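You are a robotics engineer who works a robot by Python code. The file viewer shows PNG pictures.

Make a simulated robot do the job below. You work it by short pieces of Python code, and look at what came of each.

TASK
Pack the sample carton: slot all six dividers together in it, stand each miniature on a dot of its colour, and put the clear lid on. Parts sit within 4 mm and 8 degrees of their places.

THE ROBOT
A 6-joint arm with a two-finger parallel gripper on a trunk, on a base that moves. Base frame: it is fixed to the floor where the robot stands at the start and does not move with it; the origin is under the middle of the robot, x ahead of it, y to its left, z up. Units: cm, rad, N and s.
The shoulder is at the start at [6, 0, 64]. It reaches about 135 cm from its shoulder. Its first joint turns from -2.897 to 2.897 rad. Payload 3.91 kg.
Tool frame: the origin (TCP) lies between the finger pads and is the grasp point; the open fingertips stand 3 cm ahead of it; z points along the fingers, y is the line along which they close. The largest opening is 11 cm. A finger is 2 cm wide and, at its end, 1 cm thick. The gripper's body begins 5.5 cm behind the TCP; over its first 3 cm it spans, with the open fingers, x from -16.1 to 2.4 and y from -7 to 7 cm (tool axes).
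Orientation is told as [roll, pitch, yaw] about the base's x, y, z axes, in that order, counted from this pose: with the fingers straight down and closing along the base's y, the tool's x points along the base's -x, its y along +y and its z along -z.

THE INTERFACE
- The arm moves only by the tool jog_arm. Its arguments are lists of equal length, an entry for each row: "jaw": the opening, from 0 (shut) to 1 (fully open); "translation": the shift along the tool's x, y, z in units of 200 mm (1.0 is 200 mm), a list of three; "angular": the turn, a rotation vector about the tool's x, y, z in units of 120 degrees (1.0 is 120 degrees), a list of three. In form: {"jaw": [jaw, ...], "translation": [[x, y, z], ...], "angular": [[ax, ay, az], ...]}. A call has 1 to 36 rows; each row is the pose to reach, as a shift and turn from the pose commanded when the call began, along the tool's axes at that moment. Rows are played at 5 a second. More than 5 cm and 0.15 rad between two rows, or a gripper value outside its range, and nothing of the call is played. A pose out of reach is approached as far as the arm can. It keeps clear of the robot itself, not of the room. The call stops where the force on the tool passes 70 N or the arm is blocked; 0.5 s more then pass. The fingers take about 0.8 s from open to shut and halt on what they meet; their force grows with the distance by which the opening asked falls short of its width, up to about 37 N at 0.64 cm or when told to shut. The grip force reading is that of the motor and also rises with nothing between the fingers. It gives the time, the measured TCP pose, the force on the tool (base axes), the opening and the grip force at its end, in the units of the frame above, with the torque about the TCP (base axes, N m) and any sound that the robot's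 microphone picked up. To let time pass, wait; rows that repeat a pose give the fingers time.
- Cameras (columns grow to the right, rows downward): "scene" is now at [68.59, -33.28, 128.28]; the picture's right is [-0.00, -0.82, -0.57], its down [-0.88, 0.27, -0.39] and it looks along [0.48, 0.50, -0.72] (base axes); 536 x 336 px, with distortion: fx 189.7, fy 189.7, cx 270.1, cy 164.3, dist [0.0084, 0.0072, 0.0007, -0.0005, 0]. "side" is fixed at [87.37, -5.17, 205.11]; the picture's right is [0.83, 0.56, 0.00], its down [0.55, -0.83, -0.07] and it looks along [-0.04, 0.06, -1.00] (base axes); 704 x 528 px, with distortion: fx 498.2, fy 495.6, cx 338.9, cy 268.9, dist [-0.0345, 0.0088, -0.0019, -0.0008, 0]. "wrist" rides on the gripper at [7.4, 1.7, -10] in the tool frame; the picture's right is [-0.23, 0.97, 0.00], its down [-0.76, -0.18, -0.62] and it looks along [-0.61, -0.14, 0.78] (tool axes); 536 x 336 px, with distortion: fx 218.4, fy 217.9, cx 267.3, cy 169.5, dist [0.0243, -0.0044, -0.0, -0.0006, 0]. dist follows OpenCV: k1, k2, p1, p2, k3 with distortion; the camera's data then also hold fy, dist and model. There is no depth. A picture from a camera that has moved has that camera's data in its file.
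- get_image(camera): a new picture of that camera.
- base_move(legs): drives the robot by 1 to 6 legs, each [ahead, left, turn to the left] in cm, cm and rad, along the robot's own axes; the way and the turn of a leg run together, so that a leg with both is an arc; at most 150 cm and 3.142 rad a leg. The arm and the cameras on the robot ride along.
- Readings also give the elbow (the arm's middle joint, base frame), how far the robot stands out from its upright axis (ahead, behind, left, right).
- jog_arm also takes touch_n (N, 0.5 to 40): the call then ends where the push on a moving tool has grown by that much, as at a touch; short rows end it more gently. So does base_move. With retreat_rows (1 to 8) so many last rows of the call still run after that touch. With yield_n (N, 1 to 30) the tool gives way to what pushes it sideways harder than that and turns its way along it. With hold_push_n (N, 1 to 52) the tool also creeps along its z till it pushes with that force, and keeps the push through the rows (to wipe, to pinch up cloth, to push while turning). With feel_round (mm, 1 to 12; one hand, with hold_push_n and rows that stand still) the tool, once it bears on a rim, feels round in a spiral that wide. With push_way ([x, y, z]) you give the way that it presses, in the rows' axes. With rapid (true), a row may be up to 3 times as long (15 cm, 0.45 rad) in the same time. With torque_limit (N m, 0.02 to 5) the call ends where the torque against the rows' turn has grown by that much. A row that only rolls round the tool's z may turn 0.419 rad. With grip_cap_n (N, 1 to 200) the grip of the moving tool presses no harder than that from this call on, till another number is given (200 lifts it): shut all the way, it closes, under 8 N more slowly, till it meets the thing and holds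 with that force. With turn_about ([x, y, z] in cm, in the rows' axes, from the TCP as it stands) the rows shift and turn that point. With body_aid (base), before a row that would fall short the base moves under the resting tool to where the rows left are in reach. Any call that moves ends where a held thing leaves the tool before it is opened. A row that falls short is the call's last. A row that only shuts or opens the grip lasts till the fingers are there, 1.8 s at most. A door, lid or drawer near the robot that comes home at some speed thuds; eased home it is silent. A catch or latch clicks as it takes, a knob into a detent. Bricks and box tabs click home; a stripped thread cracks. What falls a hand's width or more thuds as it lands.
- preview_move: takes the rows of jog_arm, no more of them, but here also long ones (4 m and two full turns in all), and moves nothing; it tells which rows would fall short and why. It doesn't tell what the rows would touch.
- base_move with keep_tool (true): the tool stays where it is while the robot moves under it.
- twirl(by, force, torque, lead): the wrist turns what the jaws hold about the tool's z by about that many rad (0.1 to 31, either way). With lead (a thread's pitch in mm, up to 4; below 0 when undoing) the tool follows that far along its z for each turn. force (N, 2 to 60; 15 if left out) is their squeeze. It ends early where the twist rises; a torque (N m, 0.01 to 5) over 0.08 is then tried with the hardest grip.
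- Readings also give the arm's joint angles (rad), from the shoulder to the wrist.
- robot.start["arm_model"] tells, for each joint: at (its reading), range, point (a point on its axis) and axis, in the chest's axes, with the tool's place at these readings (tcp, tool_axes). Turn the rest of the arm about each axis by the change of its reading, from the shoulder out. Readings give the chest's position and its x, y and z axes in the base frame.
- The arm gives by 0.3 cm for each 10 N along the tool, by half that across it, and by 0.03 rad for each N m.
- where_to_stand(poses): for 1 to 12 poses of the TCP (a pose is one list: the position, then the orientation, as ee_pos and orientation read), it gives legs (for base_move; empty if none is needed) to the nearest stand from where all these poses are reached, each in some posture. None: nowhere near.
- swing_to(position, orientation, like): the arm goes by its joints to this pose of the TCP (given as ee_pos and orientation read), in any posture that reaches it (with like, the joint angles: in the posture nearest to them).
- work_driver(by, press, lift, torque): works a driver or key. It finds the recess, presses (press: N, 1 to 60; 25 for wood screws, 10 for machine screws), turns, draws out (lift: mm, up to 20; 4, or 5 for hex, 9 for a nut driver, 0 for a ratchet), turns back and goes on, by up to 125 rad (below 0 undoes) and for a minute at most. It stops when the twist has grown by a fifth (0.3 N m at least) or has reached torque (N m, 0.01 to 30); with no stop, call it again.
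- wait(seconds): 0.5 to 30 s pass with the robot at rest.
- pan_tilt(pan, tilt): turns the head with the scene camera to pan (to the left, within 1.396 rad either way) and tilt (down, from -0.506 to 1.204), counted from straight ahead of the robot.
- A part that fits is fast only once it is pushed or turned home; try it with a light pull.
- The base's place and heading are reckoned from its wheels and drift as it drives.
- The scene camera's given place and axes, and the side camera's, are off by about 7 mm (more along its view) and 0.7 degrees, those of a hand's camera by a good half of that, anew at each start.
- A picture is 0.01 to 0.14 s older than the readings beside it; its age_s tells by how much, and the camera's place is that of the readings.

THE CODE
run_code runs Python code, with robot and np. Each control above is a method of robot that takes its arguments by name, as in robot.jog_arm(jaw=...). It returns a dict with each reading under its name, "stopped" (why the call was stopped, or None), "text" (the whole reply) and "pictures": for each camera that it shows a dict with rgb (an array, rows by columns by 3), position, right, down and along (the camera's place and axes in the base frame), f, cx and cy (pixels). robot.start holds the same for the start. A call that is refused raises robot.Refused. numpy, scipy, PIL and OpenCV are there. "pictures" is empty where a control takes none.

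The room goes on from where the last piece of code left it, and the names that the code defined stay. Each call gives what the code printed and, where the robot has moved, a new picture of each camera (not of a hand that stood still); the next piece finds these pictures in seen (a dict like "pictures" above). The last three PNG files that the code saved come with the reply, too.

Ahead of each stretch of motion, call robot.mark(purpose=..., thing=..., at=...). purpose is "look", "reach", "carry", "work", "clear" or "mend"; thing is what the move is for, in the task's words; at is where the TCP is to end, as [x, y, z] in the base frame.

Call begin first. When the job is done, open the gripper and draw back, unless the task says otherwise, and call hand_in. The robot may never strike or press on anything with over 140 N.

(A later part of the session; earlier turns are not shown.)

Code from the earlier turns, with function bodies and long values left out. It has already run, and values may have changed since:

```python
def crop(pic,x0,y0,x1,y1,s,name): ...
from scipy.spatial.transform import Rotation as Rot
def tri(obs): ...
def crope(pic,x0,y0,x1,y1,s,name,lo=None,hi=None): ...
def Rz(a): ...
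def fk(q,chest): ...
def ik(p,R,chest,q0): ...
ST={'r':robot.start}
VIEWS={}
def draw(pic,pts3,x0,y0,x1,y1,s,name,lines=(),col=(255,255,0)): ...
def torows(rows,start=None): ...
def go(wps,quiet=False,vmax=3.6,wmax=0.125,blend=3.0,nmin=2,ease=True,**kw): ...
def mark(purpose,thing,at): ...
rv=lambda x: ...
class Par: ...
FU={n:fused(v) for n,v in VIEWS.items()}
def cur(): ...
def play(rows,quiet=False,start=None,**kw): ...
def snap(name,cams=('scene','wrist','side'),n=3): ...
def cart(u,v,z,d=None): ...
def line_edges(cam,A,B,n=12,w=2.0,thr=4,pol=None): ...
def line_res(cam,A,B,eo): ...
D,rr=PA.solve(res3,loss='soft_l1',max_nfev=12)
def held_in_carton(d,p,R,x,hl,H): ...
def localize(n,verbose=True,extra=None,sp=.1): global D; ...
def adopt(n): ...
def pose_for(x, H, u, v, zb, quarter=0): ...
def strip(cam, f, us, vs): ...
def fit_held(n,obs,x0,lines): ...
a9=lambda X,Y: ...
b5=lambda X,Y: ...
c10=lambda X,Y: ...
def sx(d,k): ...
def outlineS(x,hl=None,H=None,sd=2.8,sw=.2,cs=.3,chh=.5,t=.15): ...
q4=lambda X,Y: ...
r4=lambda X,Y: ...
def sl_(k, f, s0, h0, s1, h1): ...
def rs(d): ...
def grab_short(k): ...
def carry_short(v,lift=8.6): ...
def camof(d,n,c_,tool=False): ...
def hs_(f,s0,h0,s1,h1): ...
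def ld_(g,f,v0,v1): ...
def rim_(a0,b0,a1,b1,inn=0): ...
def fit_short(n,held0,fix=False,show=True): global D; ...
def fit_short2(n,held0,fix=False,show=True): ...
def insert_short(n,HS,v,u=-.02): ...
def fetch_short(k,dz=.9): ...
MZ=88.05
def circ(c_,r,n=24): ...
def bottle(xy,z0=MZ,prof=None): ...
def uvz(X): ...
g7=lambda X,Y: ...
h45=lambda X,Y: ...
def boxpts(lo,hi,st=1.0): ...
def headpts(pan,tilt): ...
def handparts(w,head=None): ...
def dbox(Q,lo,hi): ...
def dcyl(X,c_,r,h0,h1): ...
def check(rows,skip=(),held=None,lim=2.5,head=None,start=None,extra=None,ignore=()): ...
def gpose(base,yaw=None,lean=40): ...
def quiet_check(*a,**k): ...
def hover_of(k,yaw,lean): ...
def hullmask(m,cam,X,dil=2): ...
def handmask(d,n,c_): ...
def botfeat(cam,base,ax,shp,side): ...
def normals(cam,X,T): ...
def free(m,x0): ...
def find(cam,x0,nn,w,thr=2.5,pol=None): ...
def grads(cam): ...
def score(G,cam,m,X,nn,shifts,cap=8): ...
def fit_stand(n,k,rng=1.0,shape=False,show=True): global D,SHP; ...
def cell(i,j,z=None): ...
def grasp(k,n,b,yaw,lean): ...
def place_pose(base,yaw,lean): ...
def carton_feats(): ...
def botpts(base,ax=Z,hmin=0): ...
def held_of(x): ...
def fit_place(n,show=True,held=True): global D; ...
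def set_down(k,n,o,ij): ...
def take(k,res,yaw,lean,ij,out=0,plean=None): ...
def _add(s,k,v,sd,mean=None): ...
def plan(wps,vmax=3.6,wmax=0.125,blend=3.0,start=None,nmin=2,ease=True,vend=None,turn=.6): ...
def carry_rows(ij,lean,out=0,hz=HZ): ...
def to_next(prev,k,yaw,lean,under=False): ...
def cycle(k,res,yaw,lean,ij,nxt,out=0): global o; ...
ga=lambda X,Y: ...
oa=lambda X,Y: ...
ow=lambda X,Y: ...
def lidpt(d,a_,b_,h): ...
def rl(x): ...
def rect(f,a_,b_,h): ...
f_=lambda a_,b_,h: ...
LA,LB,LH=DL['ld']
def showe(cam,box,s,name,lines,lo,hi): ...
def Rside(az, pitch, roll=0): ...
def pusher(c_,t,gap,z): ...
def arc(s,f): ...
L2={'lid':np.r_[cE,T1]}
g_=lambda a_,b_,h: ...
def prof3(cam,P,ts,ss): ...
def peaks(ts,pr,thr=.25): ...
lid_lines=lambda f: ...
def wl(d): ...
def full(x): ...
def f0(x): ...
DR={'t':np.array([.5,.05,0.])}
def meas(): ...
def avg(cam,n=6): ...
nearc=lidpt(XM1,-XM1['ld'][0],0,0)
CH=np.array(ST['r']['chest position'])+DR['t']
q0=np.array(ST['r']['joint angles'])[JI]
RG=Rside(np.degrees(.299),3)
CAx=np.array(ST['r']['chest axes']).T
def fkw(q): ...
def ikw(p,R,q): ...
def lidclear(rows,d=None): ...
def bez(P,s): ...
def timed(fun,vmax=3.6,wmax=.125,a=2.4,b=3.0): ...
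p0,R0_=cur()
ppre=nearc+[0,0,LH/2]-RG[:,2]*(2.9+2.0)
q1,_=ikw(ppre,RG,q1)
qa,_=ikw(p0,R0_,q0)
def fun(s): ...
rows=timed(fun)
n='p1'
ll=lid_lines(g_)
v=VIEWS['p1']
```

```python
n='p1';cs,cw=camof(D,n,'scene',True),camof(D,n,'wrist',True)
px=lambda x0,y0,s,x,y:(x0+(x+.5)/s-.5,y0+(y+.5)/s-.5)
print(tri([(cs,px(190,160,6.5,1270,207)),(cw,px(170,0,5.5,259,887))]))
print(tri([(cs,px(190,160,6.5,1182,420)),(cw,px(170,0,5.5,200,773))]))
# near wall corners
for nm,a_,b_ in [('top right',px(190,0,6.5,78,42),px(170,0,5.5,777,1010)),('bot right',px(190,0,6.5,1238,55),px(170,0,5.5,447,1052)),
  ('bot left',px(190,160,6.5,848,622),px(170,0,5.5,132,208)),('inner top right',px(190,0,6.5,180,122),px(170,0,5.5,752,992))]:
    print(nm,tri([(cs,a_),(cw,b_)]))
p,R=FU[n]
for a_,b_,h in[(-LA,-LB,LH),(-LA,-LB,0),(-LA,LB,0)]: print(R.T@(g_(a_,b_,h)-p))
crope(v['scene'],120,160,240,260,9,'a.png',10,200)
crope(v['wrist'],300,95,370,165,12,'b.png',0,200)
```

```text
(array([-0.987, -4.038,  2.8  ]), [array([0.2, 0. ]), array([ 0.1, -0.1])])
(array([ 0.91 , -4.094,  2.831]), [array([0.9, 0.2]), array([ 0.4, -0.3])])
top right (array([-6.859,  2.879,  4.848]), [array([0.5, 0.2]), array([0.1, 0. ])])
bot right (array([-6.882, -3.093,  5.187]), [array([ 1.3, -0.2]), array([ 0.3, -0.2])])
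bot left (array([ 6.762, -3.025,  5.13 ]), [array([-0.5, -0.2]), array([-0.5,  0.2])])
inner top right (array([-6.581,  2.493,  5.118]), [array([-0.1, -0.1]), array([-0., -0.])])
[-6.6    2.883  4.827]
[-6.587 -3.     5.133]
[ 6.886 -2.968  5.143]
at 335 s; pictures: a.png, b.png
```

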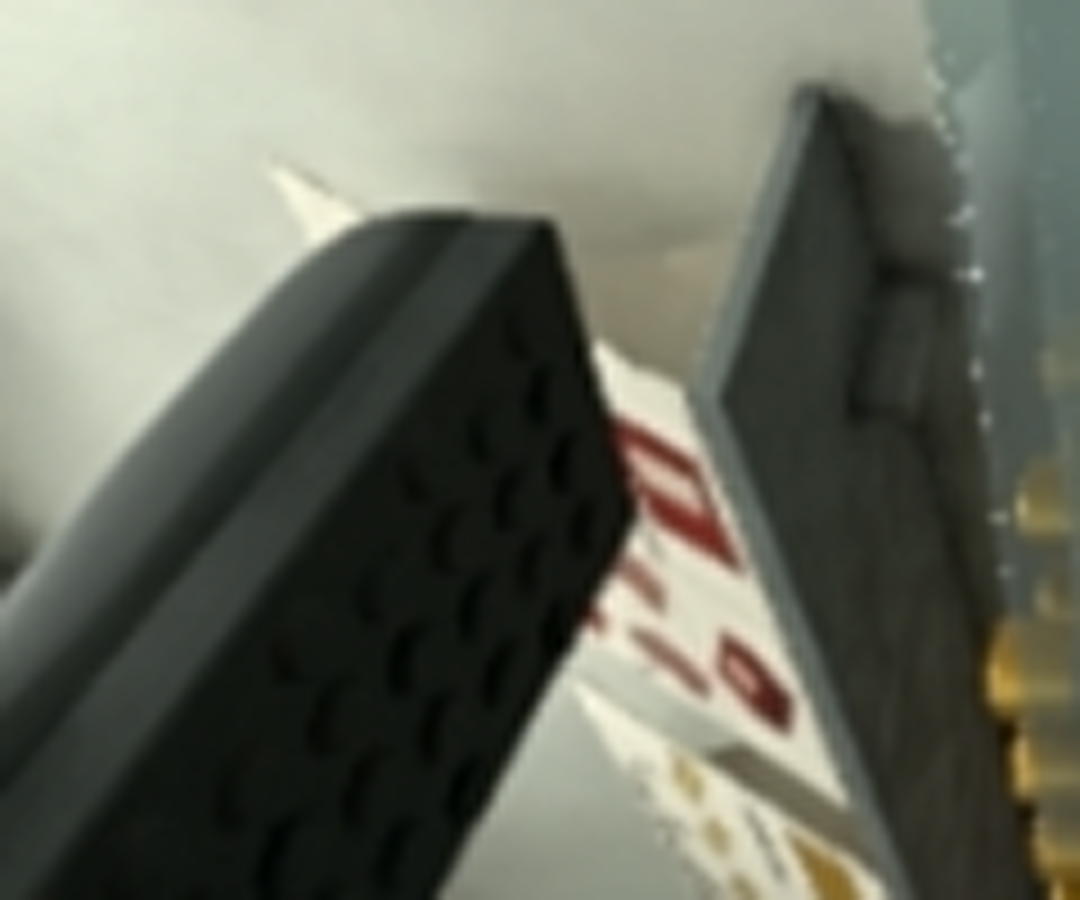

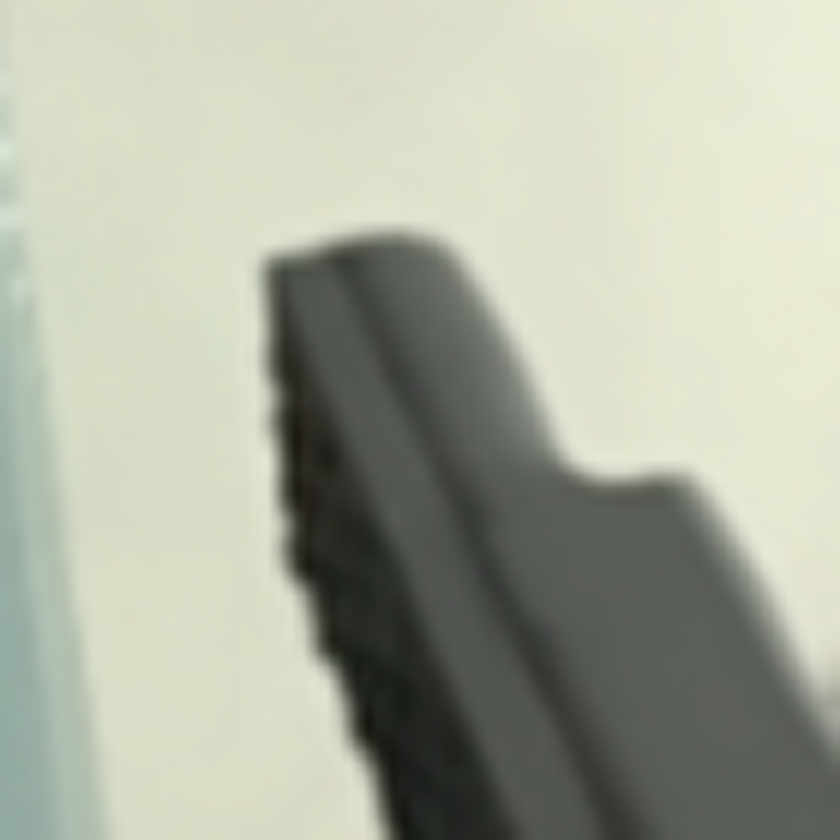

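```python
p,R=cur()
pg=p+R@np.array([-.05,0.,5.16-2.42])
mark('reach','clear lid',pg-DR['t'])
r=go([(pg,R,.66)],vmax=1.2,nmin=4)
snap('p2',n=6);n='p2';D['v'+n]=np.zeros(6);D['hb'+n]=D['hb_last'].copy()
print('moved in tool axes',FU['p1'][1].T@(FU['p2'][0]-FU['p1'][0]))
v=VIEWS[n];crope(v['scene'],100,0,440,336,3.2,'a.png',10,200);crope(v['wrist'],120,0,400,220,4.5,'b.png',10,210)
```

```text
t 336.3 pos [61.18, -34.88, 91.07] ori [1.517, -0.003, -1.274] F [0.7, -0.1, 0.4] T [0.01, -0.04, 0.01] w 7.28 gf 0.1 stopped None
   rows 5 read-aim [0.029 0.058 0.038] [-0.003  0.    -0.002]
moved in tool axes [ 0.017 -0.123  2.75 ]
at 336 s; pictures: scene, wrist, side, a.png, b.png
```

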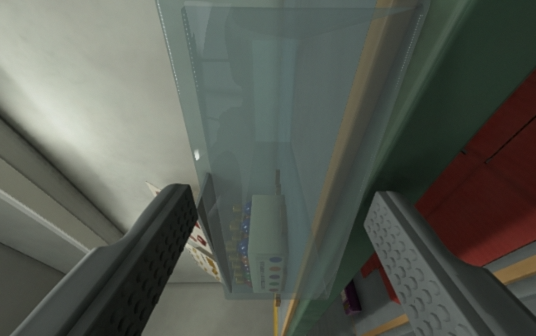

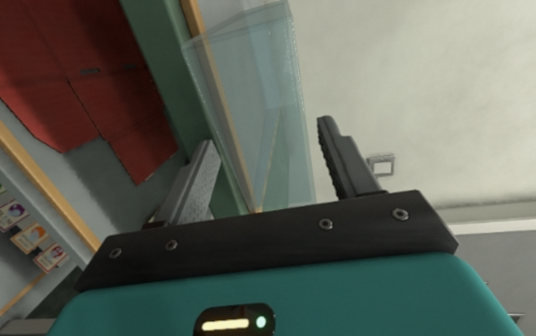

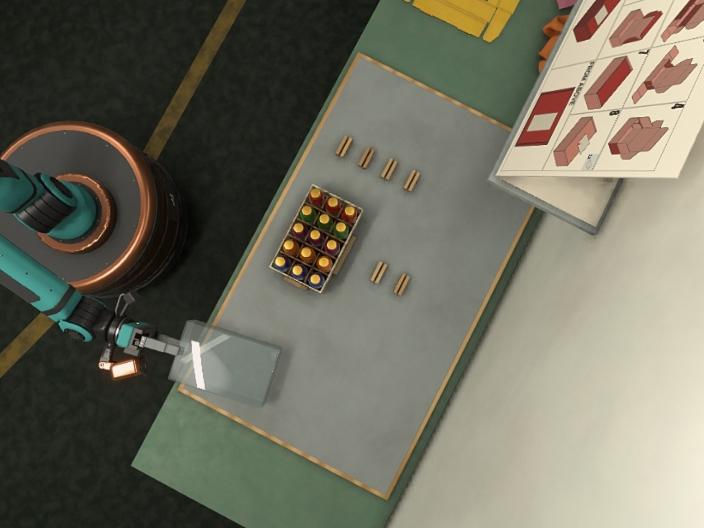

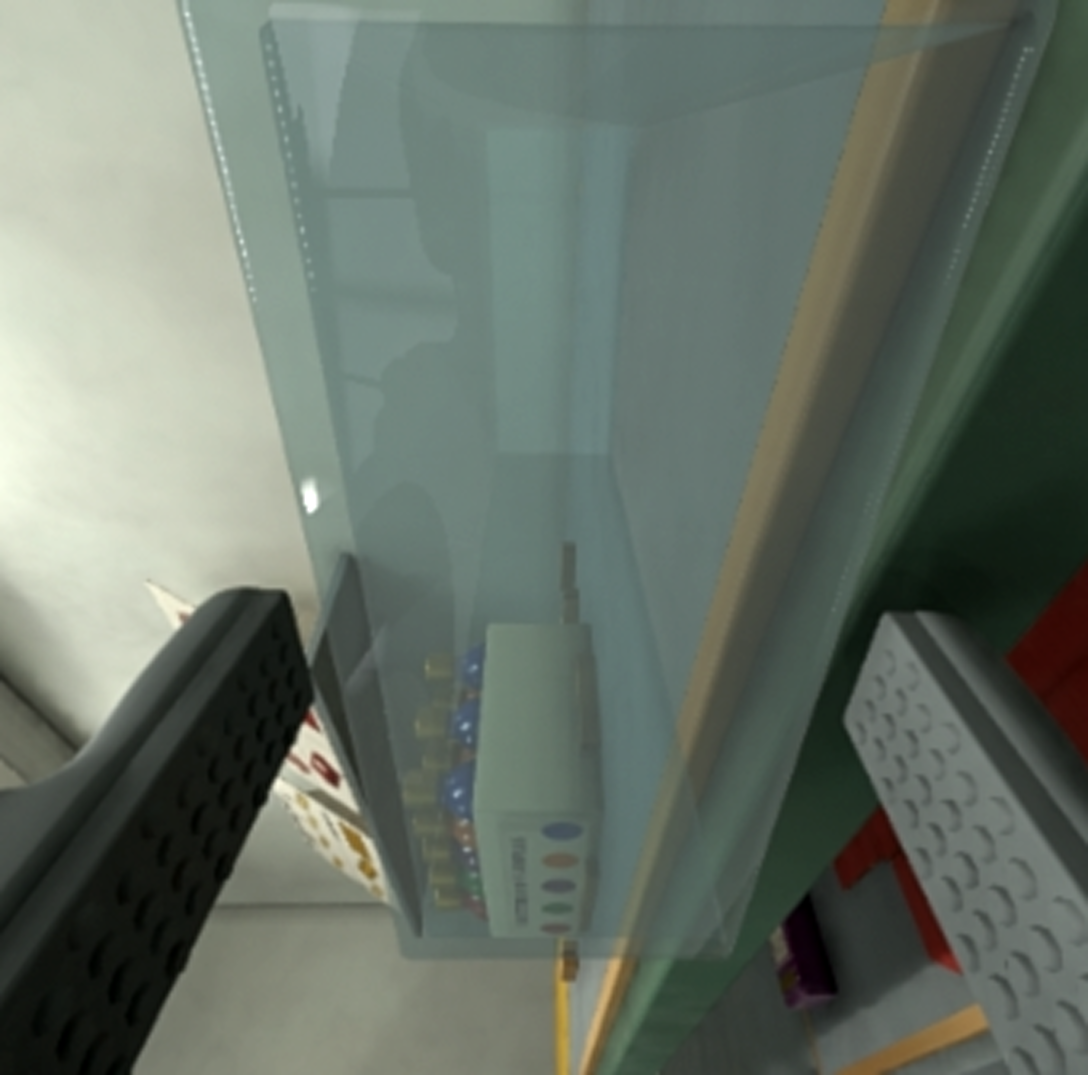

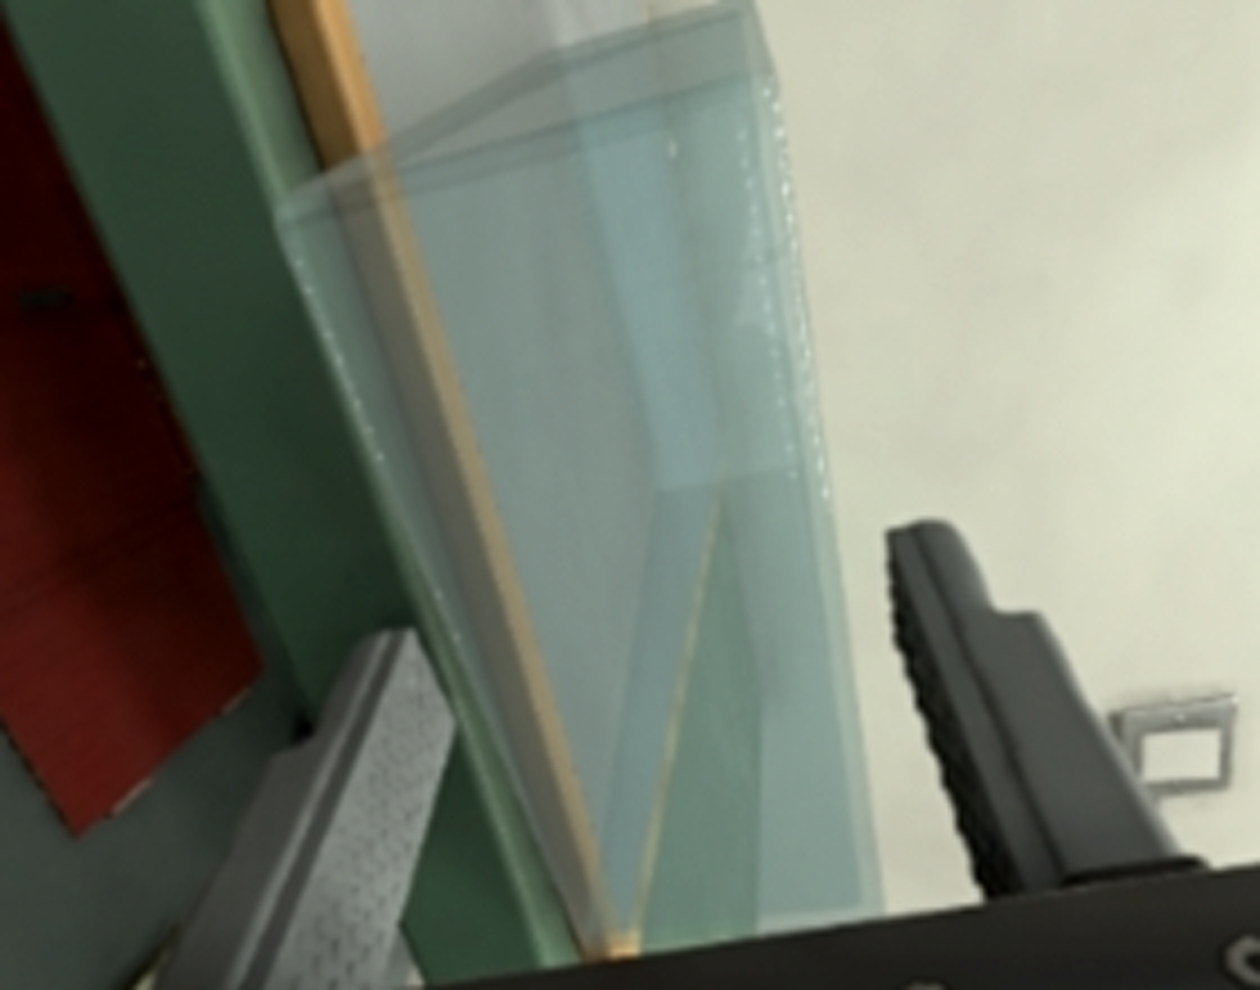

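```python
BL=np.array([[0,1,0],[0,0,1],[1,0,0.]])   # lid axes (a,b,h) -> tool axes
def lidT(x):  # pose in the tool frame
    return x[:3],rv(x[3:])@BL
def lid_edges(dm):
    L,W,H,t,tt=dm
    return {'nt':([0,-W+.5,H],[0,W-.5,H]),'nb':([0,-W+.5,0],[0,W-.5,0]),'nl':([0,W,.5],[0,W,H-.5]),'nr':([0,-W,.5],[0,-W,H-.5]),
     'nri':([t,-W+t,.5],[t,-W+t,H-1]),'nti':([t,-W+1,H-tt],[t,W-2,H-tt]),'fli':([L-t,W-t,.4],[L-t,W-t,H-.9]),'fri':([L-t,-W+t,.4],[L-t,-W+t,H-.9]),
     'lbi':([1.5,W-t,0],[L-2,W-t,0]),'rbi':([1.5,-W+t,0],[L-2,-W+t,0]),'fti':([L-t,-W+1,H-tt],[L-t,W-1,H-tt]),'fbi':([L-t,-W+1,0],[L-t,W-1,0]),
     'lb':([.7,W,0],[L-1,W,0]),'fl':([L,W,.4],[L,W,H-.5]),'lt':([.7,W,H],[L-1,W,H]),'rt':([.7,-W,H],[L-1,-W,H]),'rb':([.7,-W,0],[L-1,-W,0]),'ft':([L,-W+.5,H],[L,W-.5,H]),'fb':([L,-W+.5,0],[L,W-.5,0]),
     'nb_l':([0,1.5,0],[0,W-.5,0]),'nt_l':([0,1.5,H],[0,W-.5,H]),'nb_r':([0,-W+.8,0],[0,-1.5,0]),'nt_r':([0,-W+.8,H],[0,-1.5,H])}
def lidL(x,dm,k):
    o,R=lidT(x);A,B=lid_edges(dm)[k];return o+R@A,o+R@B
def lidbox(x,dm,inner=False):
    o,R=lidT(x);L,W,H,t,tt=dm;f=lambda a,b,h:o+R@[L/2+a,b,h]
    la,lb,lh=(L/2-t,W-t,H-tt) if inner else (L/2,W,H)
    return rect(f,la,lb,0)+rect(f,la,lb,lh)+[(f(a*la,b*lb,0),f(a*la,b*lb,lh)) for a in(1,-1) for b in(1,-1)]
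US={'scene':['nt','nb','nl','nr','nri','nti','fli','fri','lbi','rbi','fti'],'wrist':['nt','nb_l','nl','nr','lb','fl','fri','rbi']}
Q=Par();Q.add('dm',[21.75,6.82,5.96,.3,.39],[.2,.1,.1,.08,.08])
Q.add('lp1',[-.06,-3.06,5.16,-.052,0,0],[.3,.3,.3,.02,.02,.02]);Q.add('lp2',[-.06,-2.95,2.42,-.052,0,0],[.3,.3,.3,.02,.02,.02])
for n in('p1','p2'): Q.add('hb'+n,D['hb_last'],.005)
x=Q.d()
for w in(3,1.5,1.2):
    d=dict(D,**x);EO={}
    for n in('p1','p2'):
        for c_ in US:
            for k in US[c_]:
                if n=='p2' and k=='nr': continue
                EO[n,c_,k]=line_edges(camof(d,n,c_,True),*lidL(x['l'+n],x['dm'],k),14,w,1.2)
    def f(x):
        d=dict(D,**x);cams={(n,c_):camof(d,n,c_,True) for n in('p1','p2') for c_ in US}
        return np.concatenate([line_res(cams[n,c_],*lidL(x['l'+n],x['dm'],k),eo)/.7 for (n,c_,k),eo in EO.items()]+[(x['lp1'][3:]-x['lp2'][3:])/.003])
    x,r_=Q.solve(f,loss='soft_l1')
sd=Q.d(Q.cov)
for k in x: print(k,x[k],sd[k])
d=dict(D,**x)
print({k:(len(eo[1]),round(float(np.median(line_res(camof(d,k[0],k[1],True),*lidL(x['l'+k[0]],x['dm'],k[2]),eo))),2)) for k,eo in EO.items() if len(eo[1])})
XP=x;n='p2'
showe(camof(d,n,'scene',True),(100,0,440,336),3.2,'a.png',lidbox(x['lp2'],x['dm'],True),10,200)
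showe(camof(d,n,'wrist',True),(120,0,400,220),4.5,'b.png',lidbox(x['lp2'],x['dm']),10,210)
o,Rl=lidT(x['lp2']);print('bottom edge',o,'top edge',o+Rl@[0,0,x['dm'][2]])
```

```text
dm [21.733  6.807  5.959  0.26   0.408] [0.063 0.01  0.014 0.006 0.009]
lp1 [-0.057 -3.064  5.061 -0.05  -0.002 -0.004] [0.012 0.015 0.026 0.001 0.001 0.001]
lp2 [ 0.023 -3.015  2.373 -0.051 -0.003 -0.004] [0.011 0.013 0.02  0.001 0.001 0.001]
hbp1 [ 0.006 -0.   ] [0.001 0.001]
hbp2 [ 0.007 -0.   ] [0.001 0.001]
{('p1', 'scene', 'nt'): (13, 0.17), ('p1', 'scene', 'nb'): (13, -0.04), ('p1', 'scene', 'nl'): (11, 0.16), ('p1', 'scene', 'nr'): (14, 0.12), ('p1', 'scene', 'nri'): (14, -0.11), ('p1', 'scene', 'nti'): (13, 0.23), ('p1', 'scene', 'fli'): (14, -0.23), ('p1', 'scene', 'fri'): (11, 0.06), ('p1', 'scene', 'lbi'): (13, -0.37), ('p1', 'scene', 'rbi'): (14, 0.13), ('p1', 'scene', 'fti'): (14, -0.41), ('p1', 'wrist', 'nt'): (10, -0.14), ('p1', 'wrist', 'nb_l'): (12, -0.22), ('p1', 'wrist', 'nl'): (11, -0.16), ('p1', 'wrist', 'nr'): (14, -0.31), ('p1', 'wrist', 'lb'): (14, 0.12), ('p1', 'wrist', 'fl'): (9, -0.01), ('p1', 'wrist', 'fri'): (14, 0.03), ('p1', 'wrist', 'rbi'): (14, 0.36), ('p2', 'scene', 'nt'): (14, 0.1), ('p2', 'scene', 'nb'): (14, -0.06), ('p2', 'scene', 'nl'): (14, 0.14), ('p2', 'scene', 'nri'): (14, -0.08), ('p2', 'scene', 'nti'): (14, 0.16), ('p2', 'scene', 'fli'): (14, 0.0), ('p2', 'scene', 'fri'): (12, -0.09), ('p2', 'scene', 'lbi'): (12, -0.33), ('p2', 'scene', 'rbi'): (14, 0.18), ('p2', 'scene', 'fti'): (14, -0.3), ('p2', 'wrist', 'nt'): (14, -0.03), ('p2', 'wrist', 'nb_l'): (12, -0.27), ('p2', 'wrist', 'nl'): (12, -0.12), ('p2', 'wrist', 'lb'): (14, 0.13), ('p2', 'wrist', 'fl'): (9, -0.11), ('p2', 'wrist', 'fri'): (14, -0.06), ('p2', 'wrist', 'rbi'): (14, 0.45)}
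bottom edge [ 0.023 -3.015  2.373] top edge [0.047 2.936 2.071]
at 336 s; pictures: a.png, b.png
```

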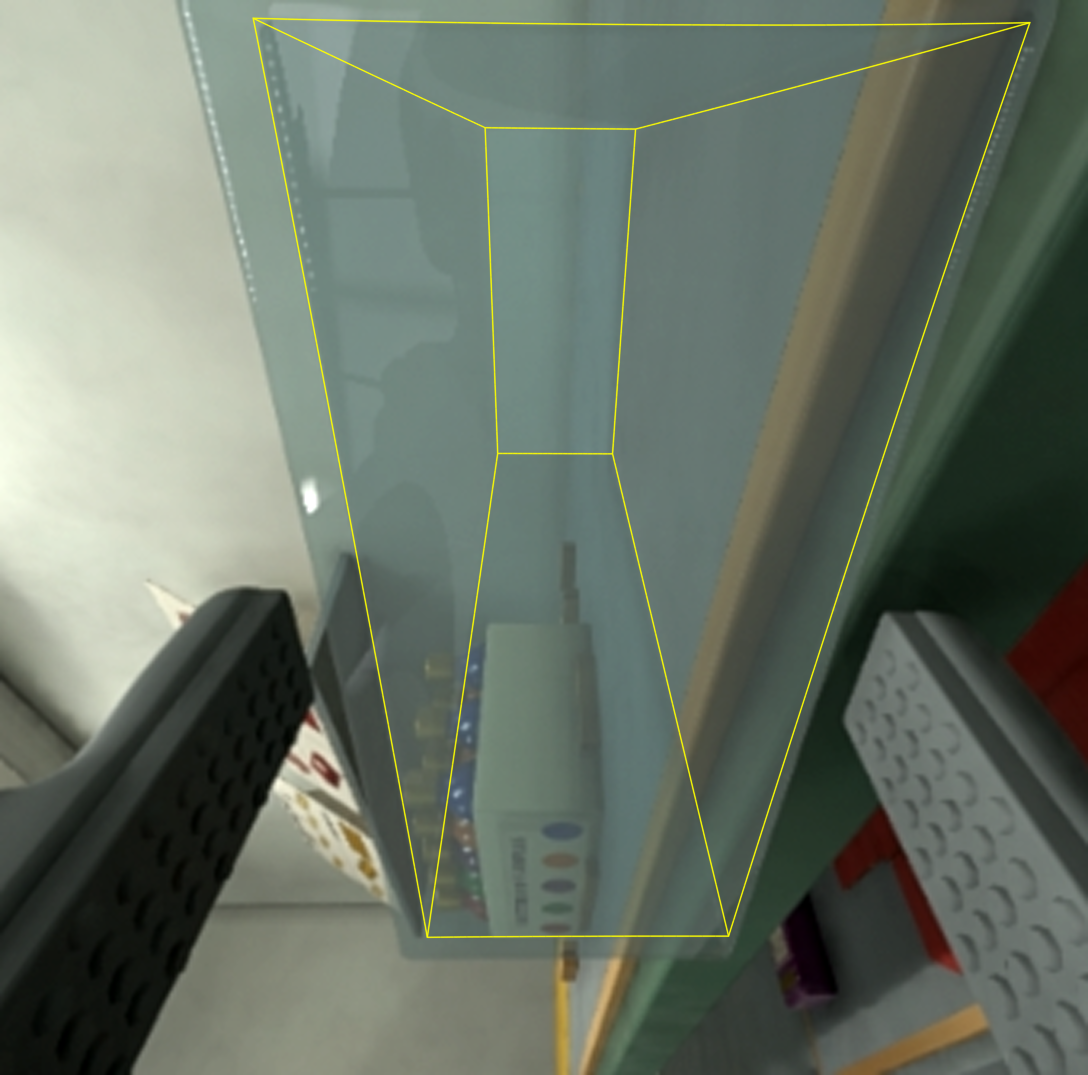

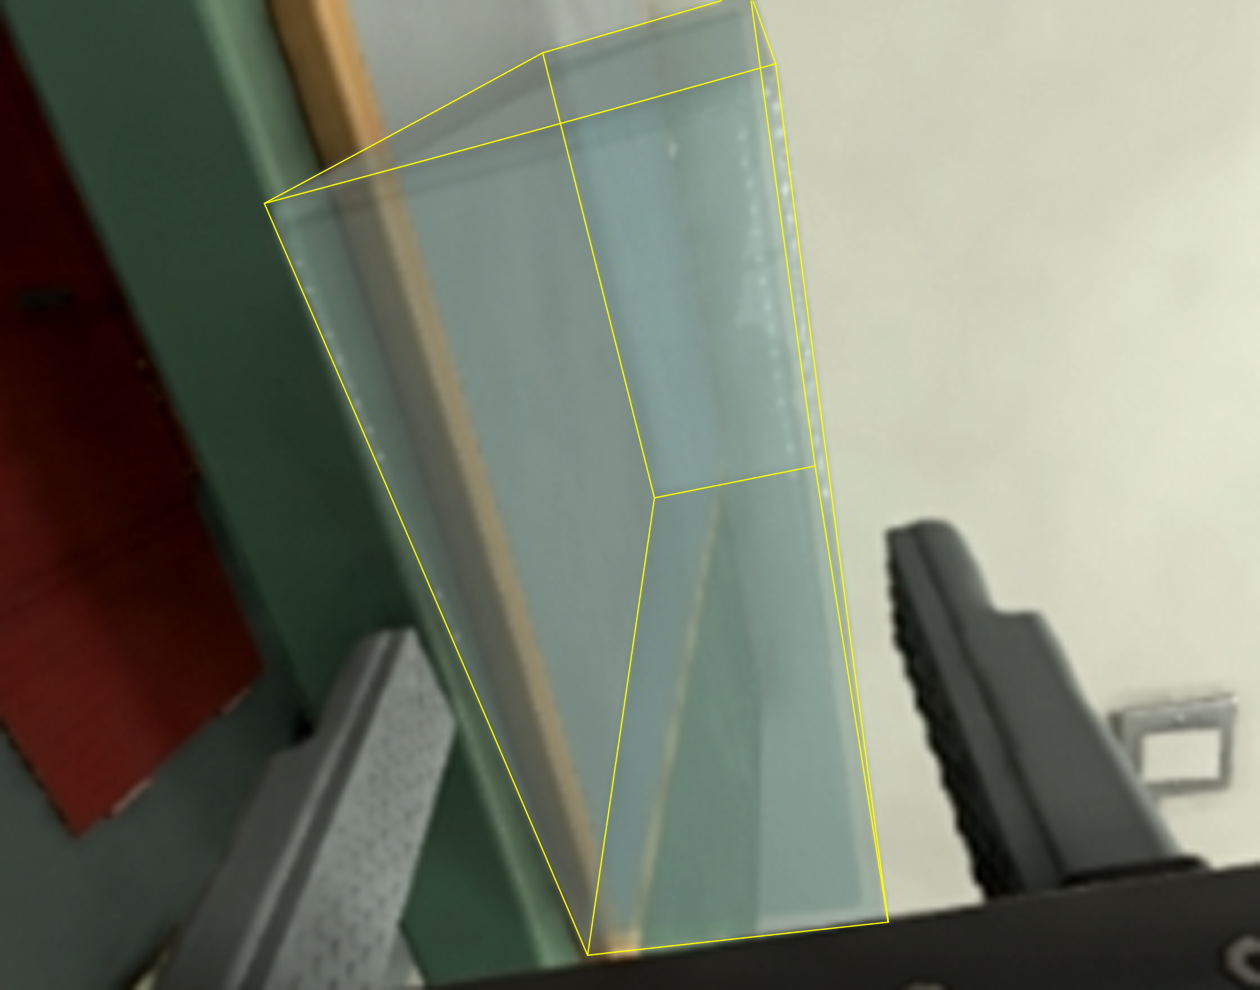

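```python
def fit_lid(n,x0,dm,show=True,ws=(3,1.5,1.2),sd=(.3,.03),skip=()):
    Q=Par();Q.add('l',x0,[sd[0]]*3+[sd[1]]*3);Q.add('hb'+n,D.get('hb_side',D['hb_last']),.003);x=Q.d()
    for w in ws:
        d=dict(D,**x)
        EO={(c_,k):line_edges(camof(d,n,c_,True),*lidL(x['l'],dm,k),14,w,1.2) for c_ in US for k in US[c_] if k!='nr' and (c_,k) not in skip}
        def f(x):
            d=dict(D,**x);cams={c_:camof(d,n,c_,True) for c_ in US}
            return np.concatenate([line_res(cams[c_],*lidL(x['l'],dm,k),eo)/.7 for (c_,k),eo in EO.items()])
        x,r_=Q.solve(f,loss='soft_l1')
    D['hb'+n]=x['hb'+n];o,Rl=lidT(x['l'])
    print(n,'lid in hand',x['l'],'top edge',o+Rl@[0,0,dm[2]],'head',x['hb'+n],'sd',Q.d(Q.cov)['l'])
    print('  ',{k[0][0]+':'+k[1]:(len(eo[1]),round(float(np.median(line_res(camof(D,n,k[0],True),*lidL(x['l'],dm,k[1]),eo))),1)) for k,eo in EO.items() if len(eo[1])})
    if show:
        showe(camof(D,n,'scene',True),(100,0,440,336),3.2,'a.png',lidbox(x['l'],dm,True),10,200)
        showe(camof(D,n,'wrist',True),(120,0,400,220),4.5,'b.png',lidbox(x['l'],dm),10,210)
    return x['l']
DM=XP['dm'];D['hb_side']=XP['hbp2']
p,R=cur()
r=play([(p,R,0.)],grip_cap_n=20)
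snap('p3',n=6);D['vp3']=np.zeros(6)
LX=fit_lid('p3',XP['lp2'],DM)
```

```text
t 337.2 pos [61.19, -34.92, 91.06] ori [1.515, -0.003, -1.274] F [-0.2, -0.2, -0.3] T [-0.02, 0.1, 0.02] w 5.95 gf 17.1 stopped None
   > mean force: [0.15, -0.34, 0.35]
   rows 1 read-aim [0.039 0.018 0.028] [-0.004  0.002 -0.002]
p3 lid in hand [ 0.075 -3.002  2.389 -0.052 -0.003 -0.005] top edge [0.104 2.949 2.08 ] head [ 0.007 -0.   ] sd [0.007 0.009 0.008 0.001 0.001 0.001]
   {'s:nt': (12, 0.2), 's:nb': (14, -0.1), 's:nl': (12, 0.1), 's:nri': (14, -0.1), 's:nti': (14, 0.1), 's:fli': (14, 0.1), 's:fri': (11, -0.3), 's:lbi': (12, -0.4), 's:rbi': (14, 0.2), 's:fti': (14, -0.4), 'w:nt': (13, 0.0), 'w:nb_l': (12, -0.2), 'w:nl': (13, -0.2), 'w:lb': (14, 0.1), 'w:fl': (8, -0.1), 'w:fri': (14, -0.0), 'w:rbi': (14, 0.4)}
at 337 s; pictures: scene, wrist, side, a.png, b.png
```

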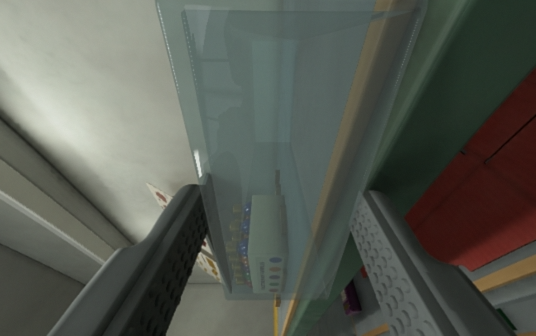

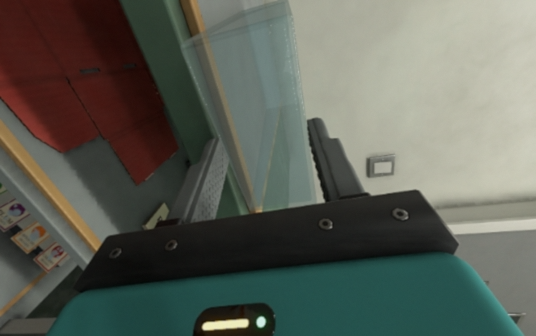

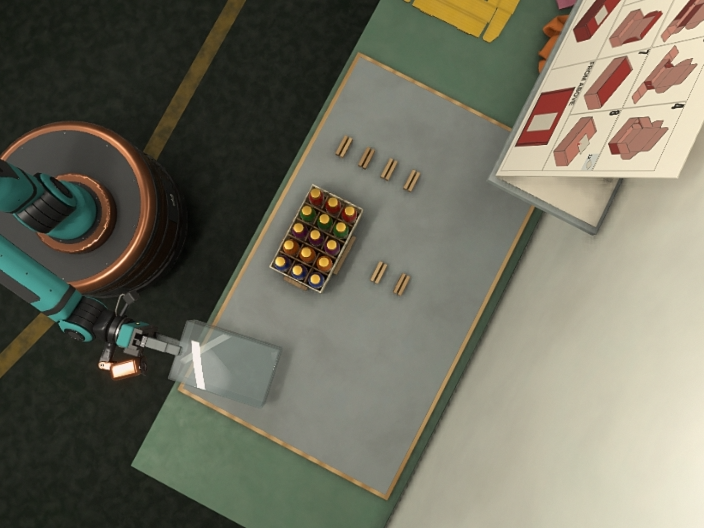

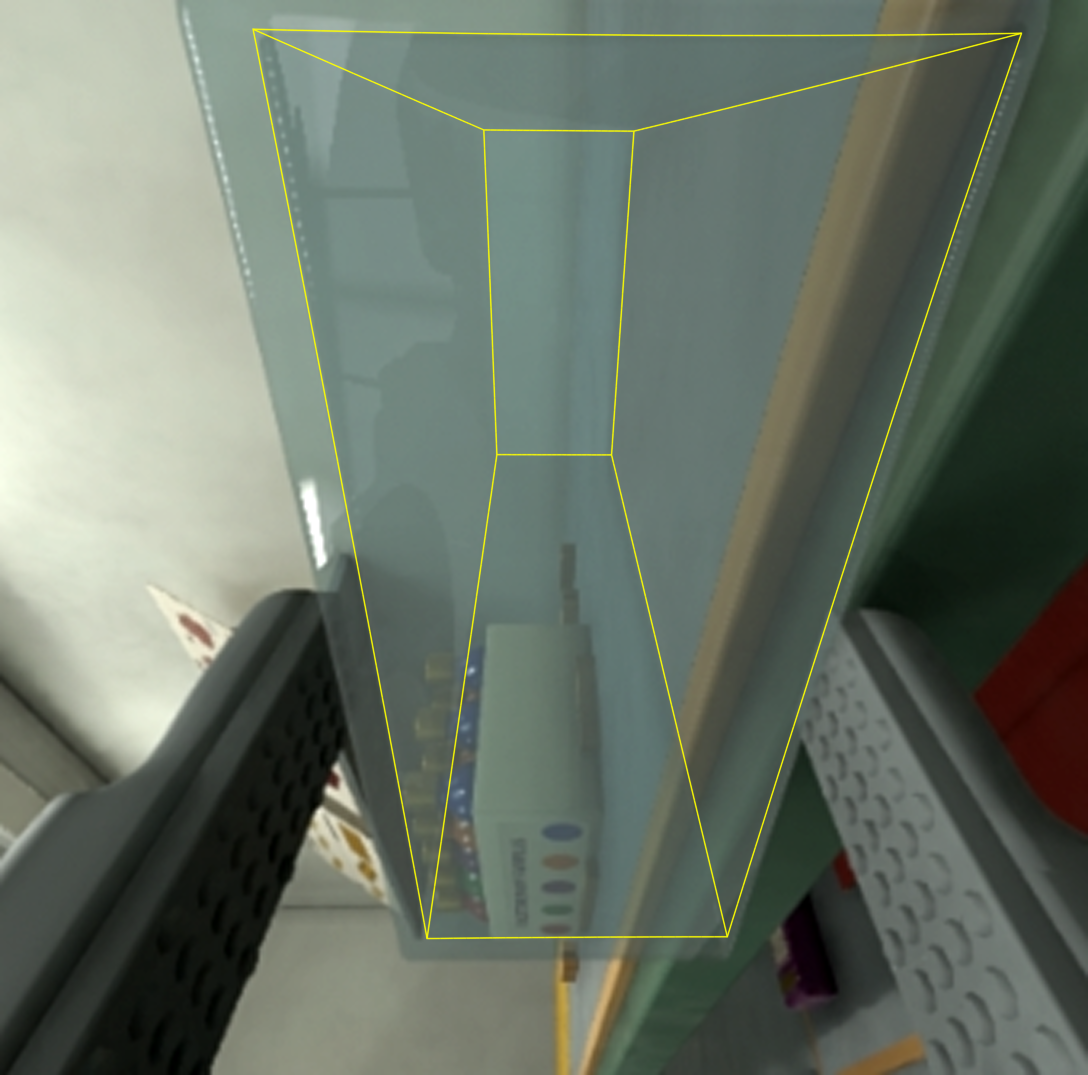

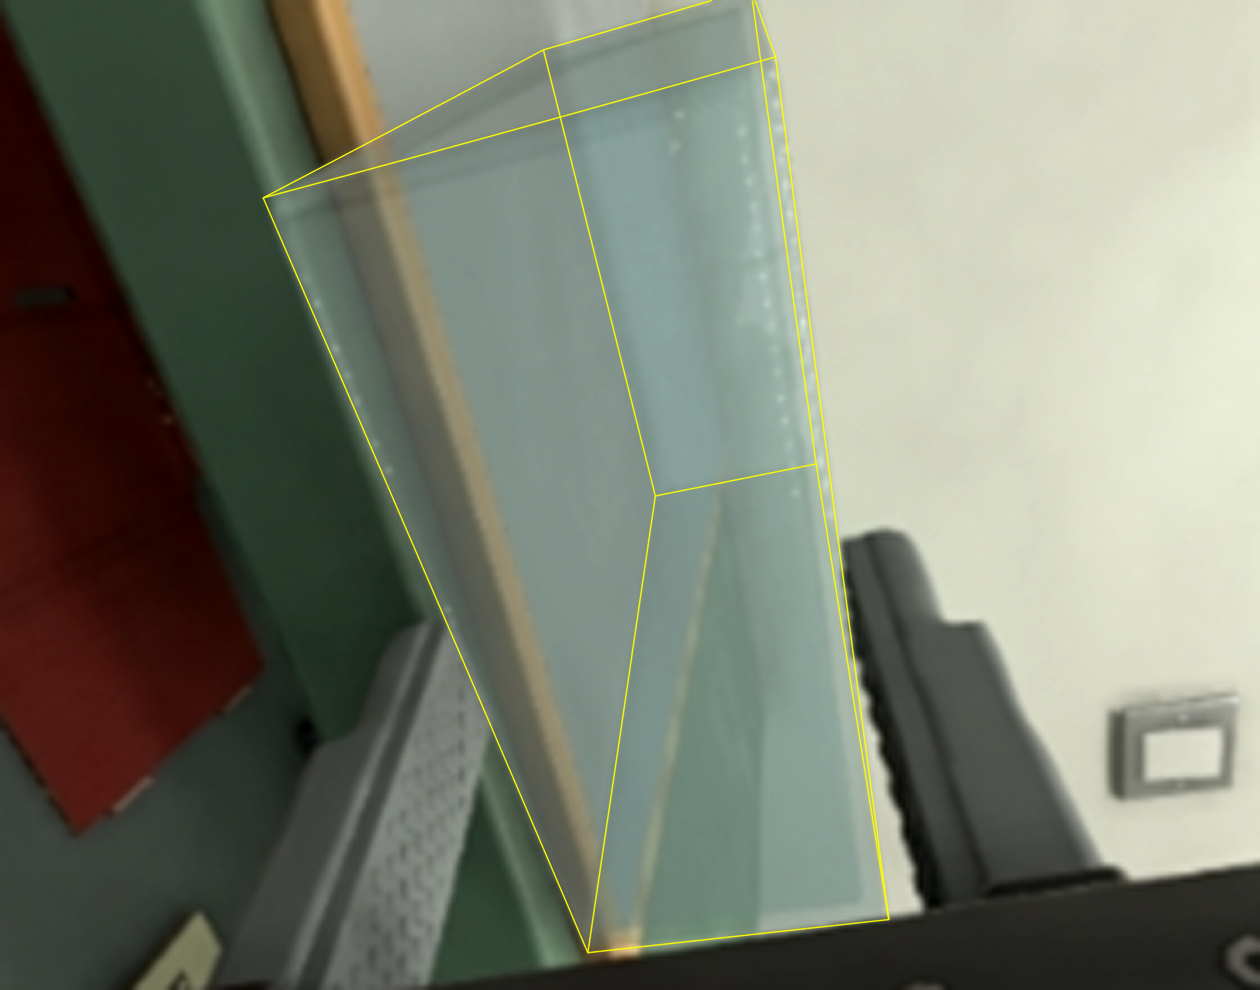

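```python
def pose_for(o_w,Rl_w,lx):
    o,Rl=lidT(lx);R=Rl_w@Rl.T;return o_w-R@o,R
def lidW(p,R,lx):
    o,Rl=lidT(lx);return p+R@o,R@Rl
TH=D['carton'][3]
pf,Rf=pose_for(cart(0,-DM[0]/2,93.3),Rz(TH+np.pi/2),LX)
mark('carry','clear lid',pf-DR['t'])
p,R=cur()
r=go([(p+[0,0,2.5],R,0.)],vmax=1.0,nmin=4)
snap('p4',n=6);D['vp4']=np.zeros(6)
LX4=fit_lid('p4',LX,DM,ws=(5,3,1.5,1.2));print(LX4-LX)
```

```text
t 338.6 pos [61.12, -34.98, 93.55] ori [1.515, -0.002, -1.274] F [0.6, 0.1, -1.5] T [-0.04, 0.12, 0.0] w 5.95 gf 16.8 stopped None
   rows 5 read-aim [-0.031 -0.042  0.018] [-0.003  0.003 -0.002]
p4 lid in hand [ 0.079 -3.006  2.384 -0.052 -0.003 -0.004] top edge [0.105 2.946 2.077] head [ 0.007 -0.   ] sd [0.007 0.01  0.009 0.001 0.001 0.001]
   {'s:nt': (12, 0.1), 's:nb': (12, -0.1), 's:nl': (13, 0.2), 's:nri': (14, -0.1), 's:nti': (12, 0.2), 's:fli': (14, 0.0), 's:fri': (12, -0.4), 's:lbi': (14, -0.3), 's:rbi': (14, 0.2), 's:fti': (14, -0.2), 'w:nt': (13, 0.0), 'w:nb_l': (12, -0.6), 'w:nl': (10, -0.1), 'w:lb': (14, 0.2), 'w:fl': (8, -0.1), 'w:fri': (13, -0.1), 'w:rbi': (12, 0.5)}
[ 0.004 -0.003 -0.006  0.    -0.     0.   ]
at 339 s; pictures: scene, wrist, side, a.png, b.png
```

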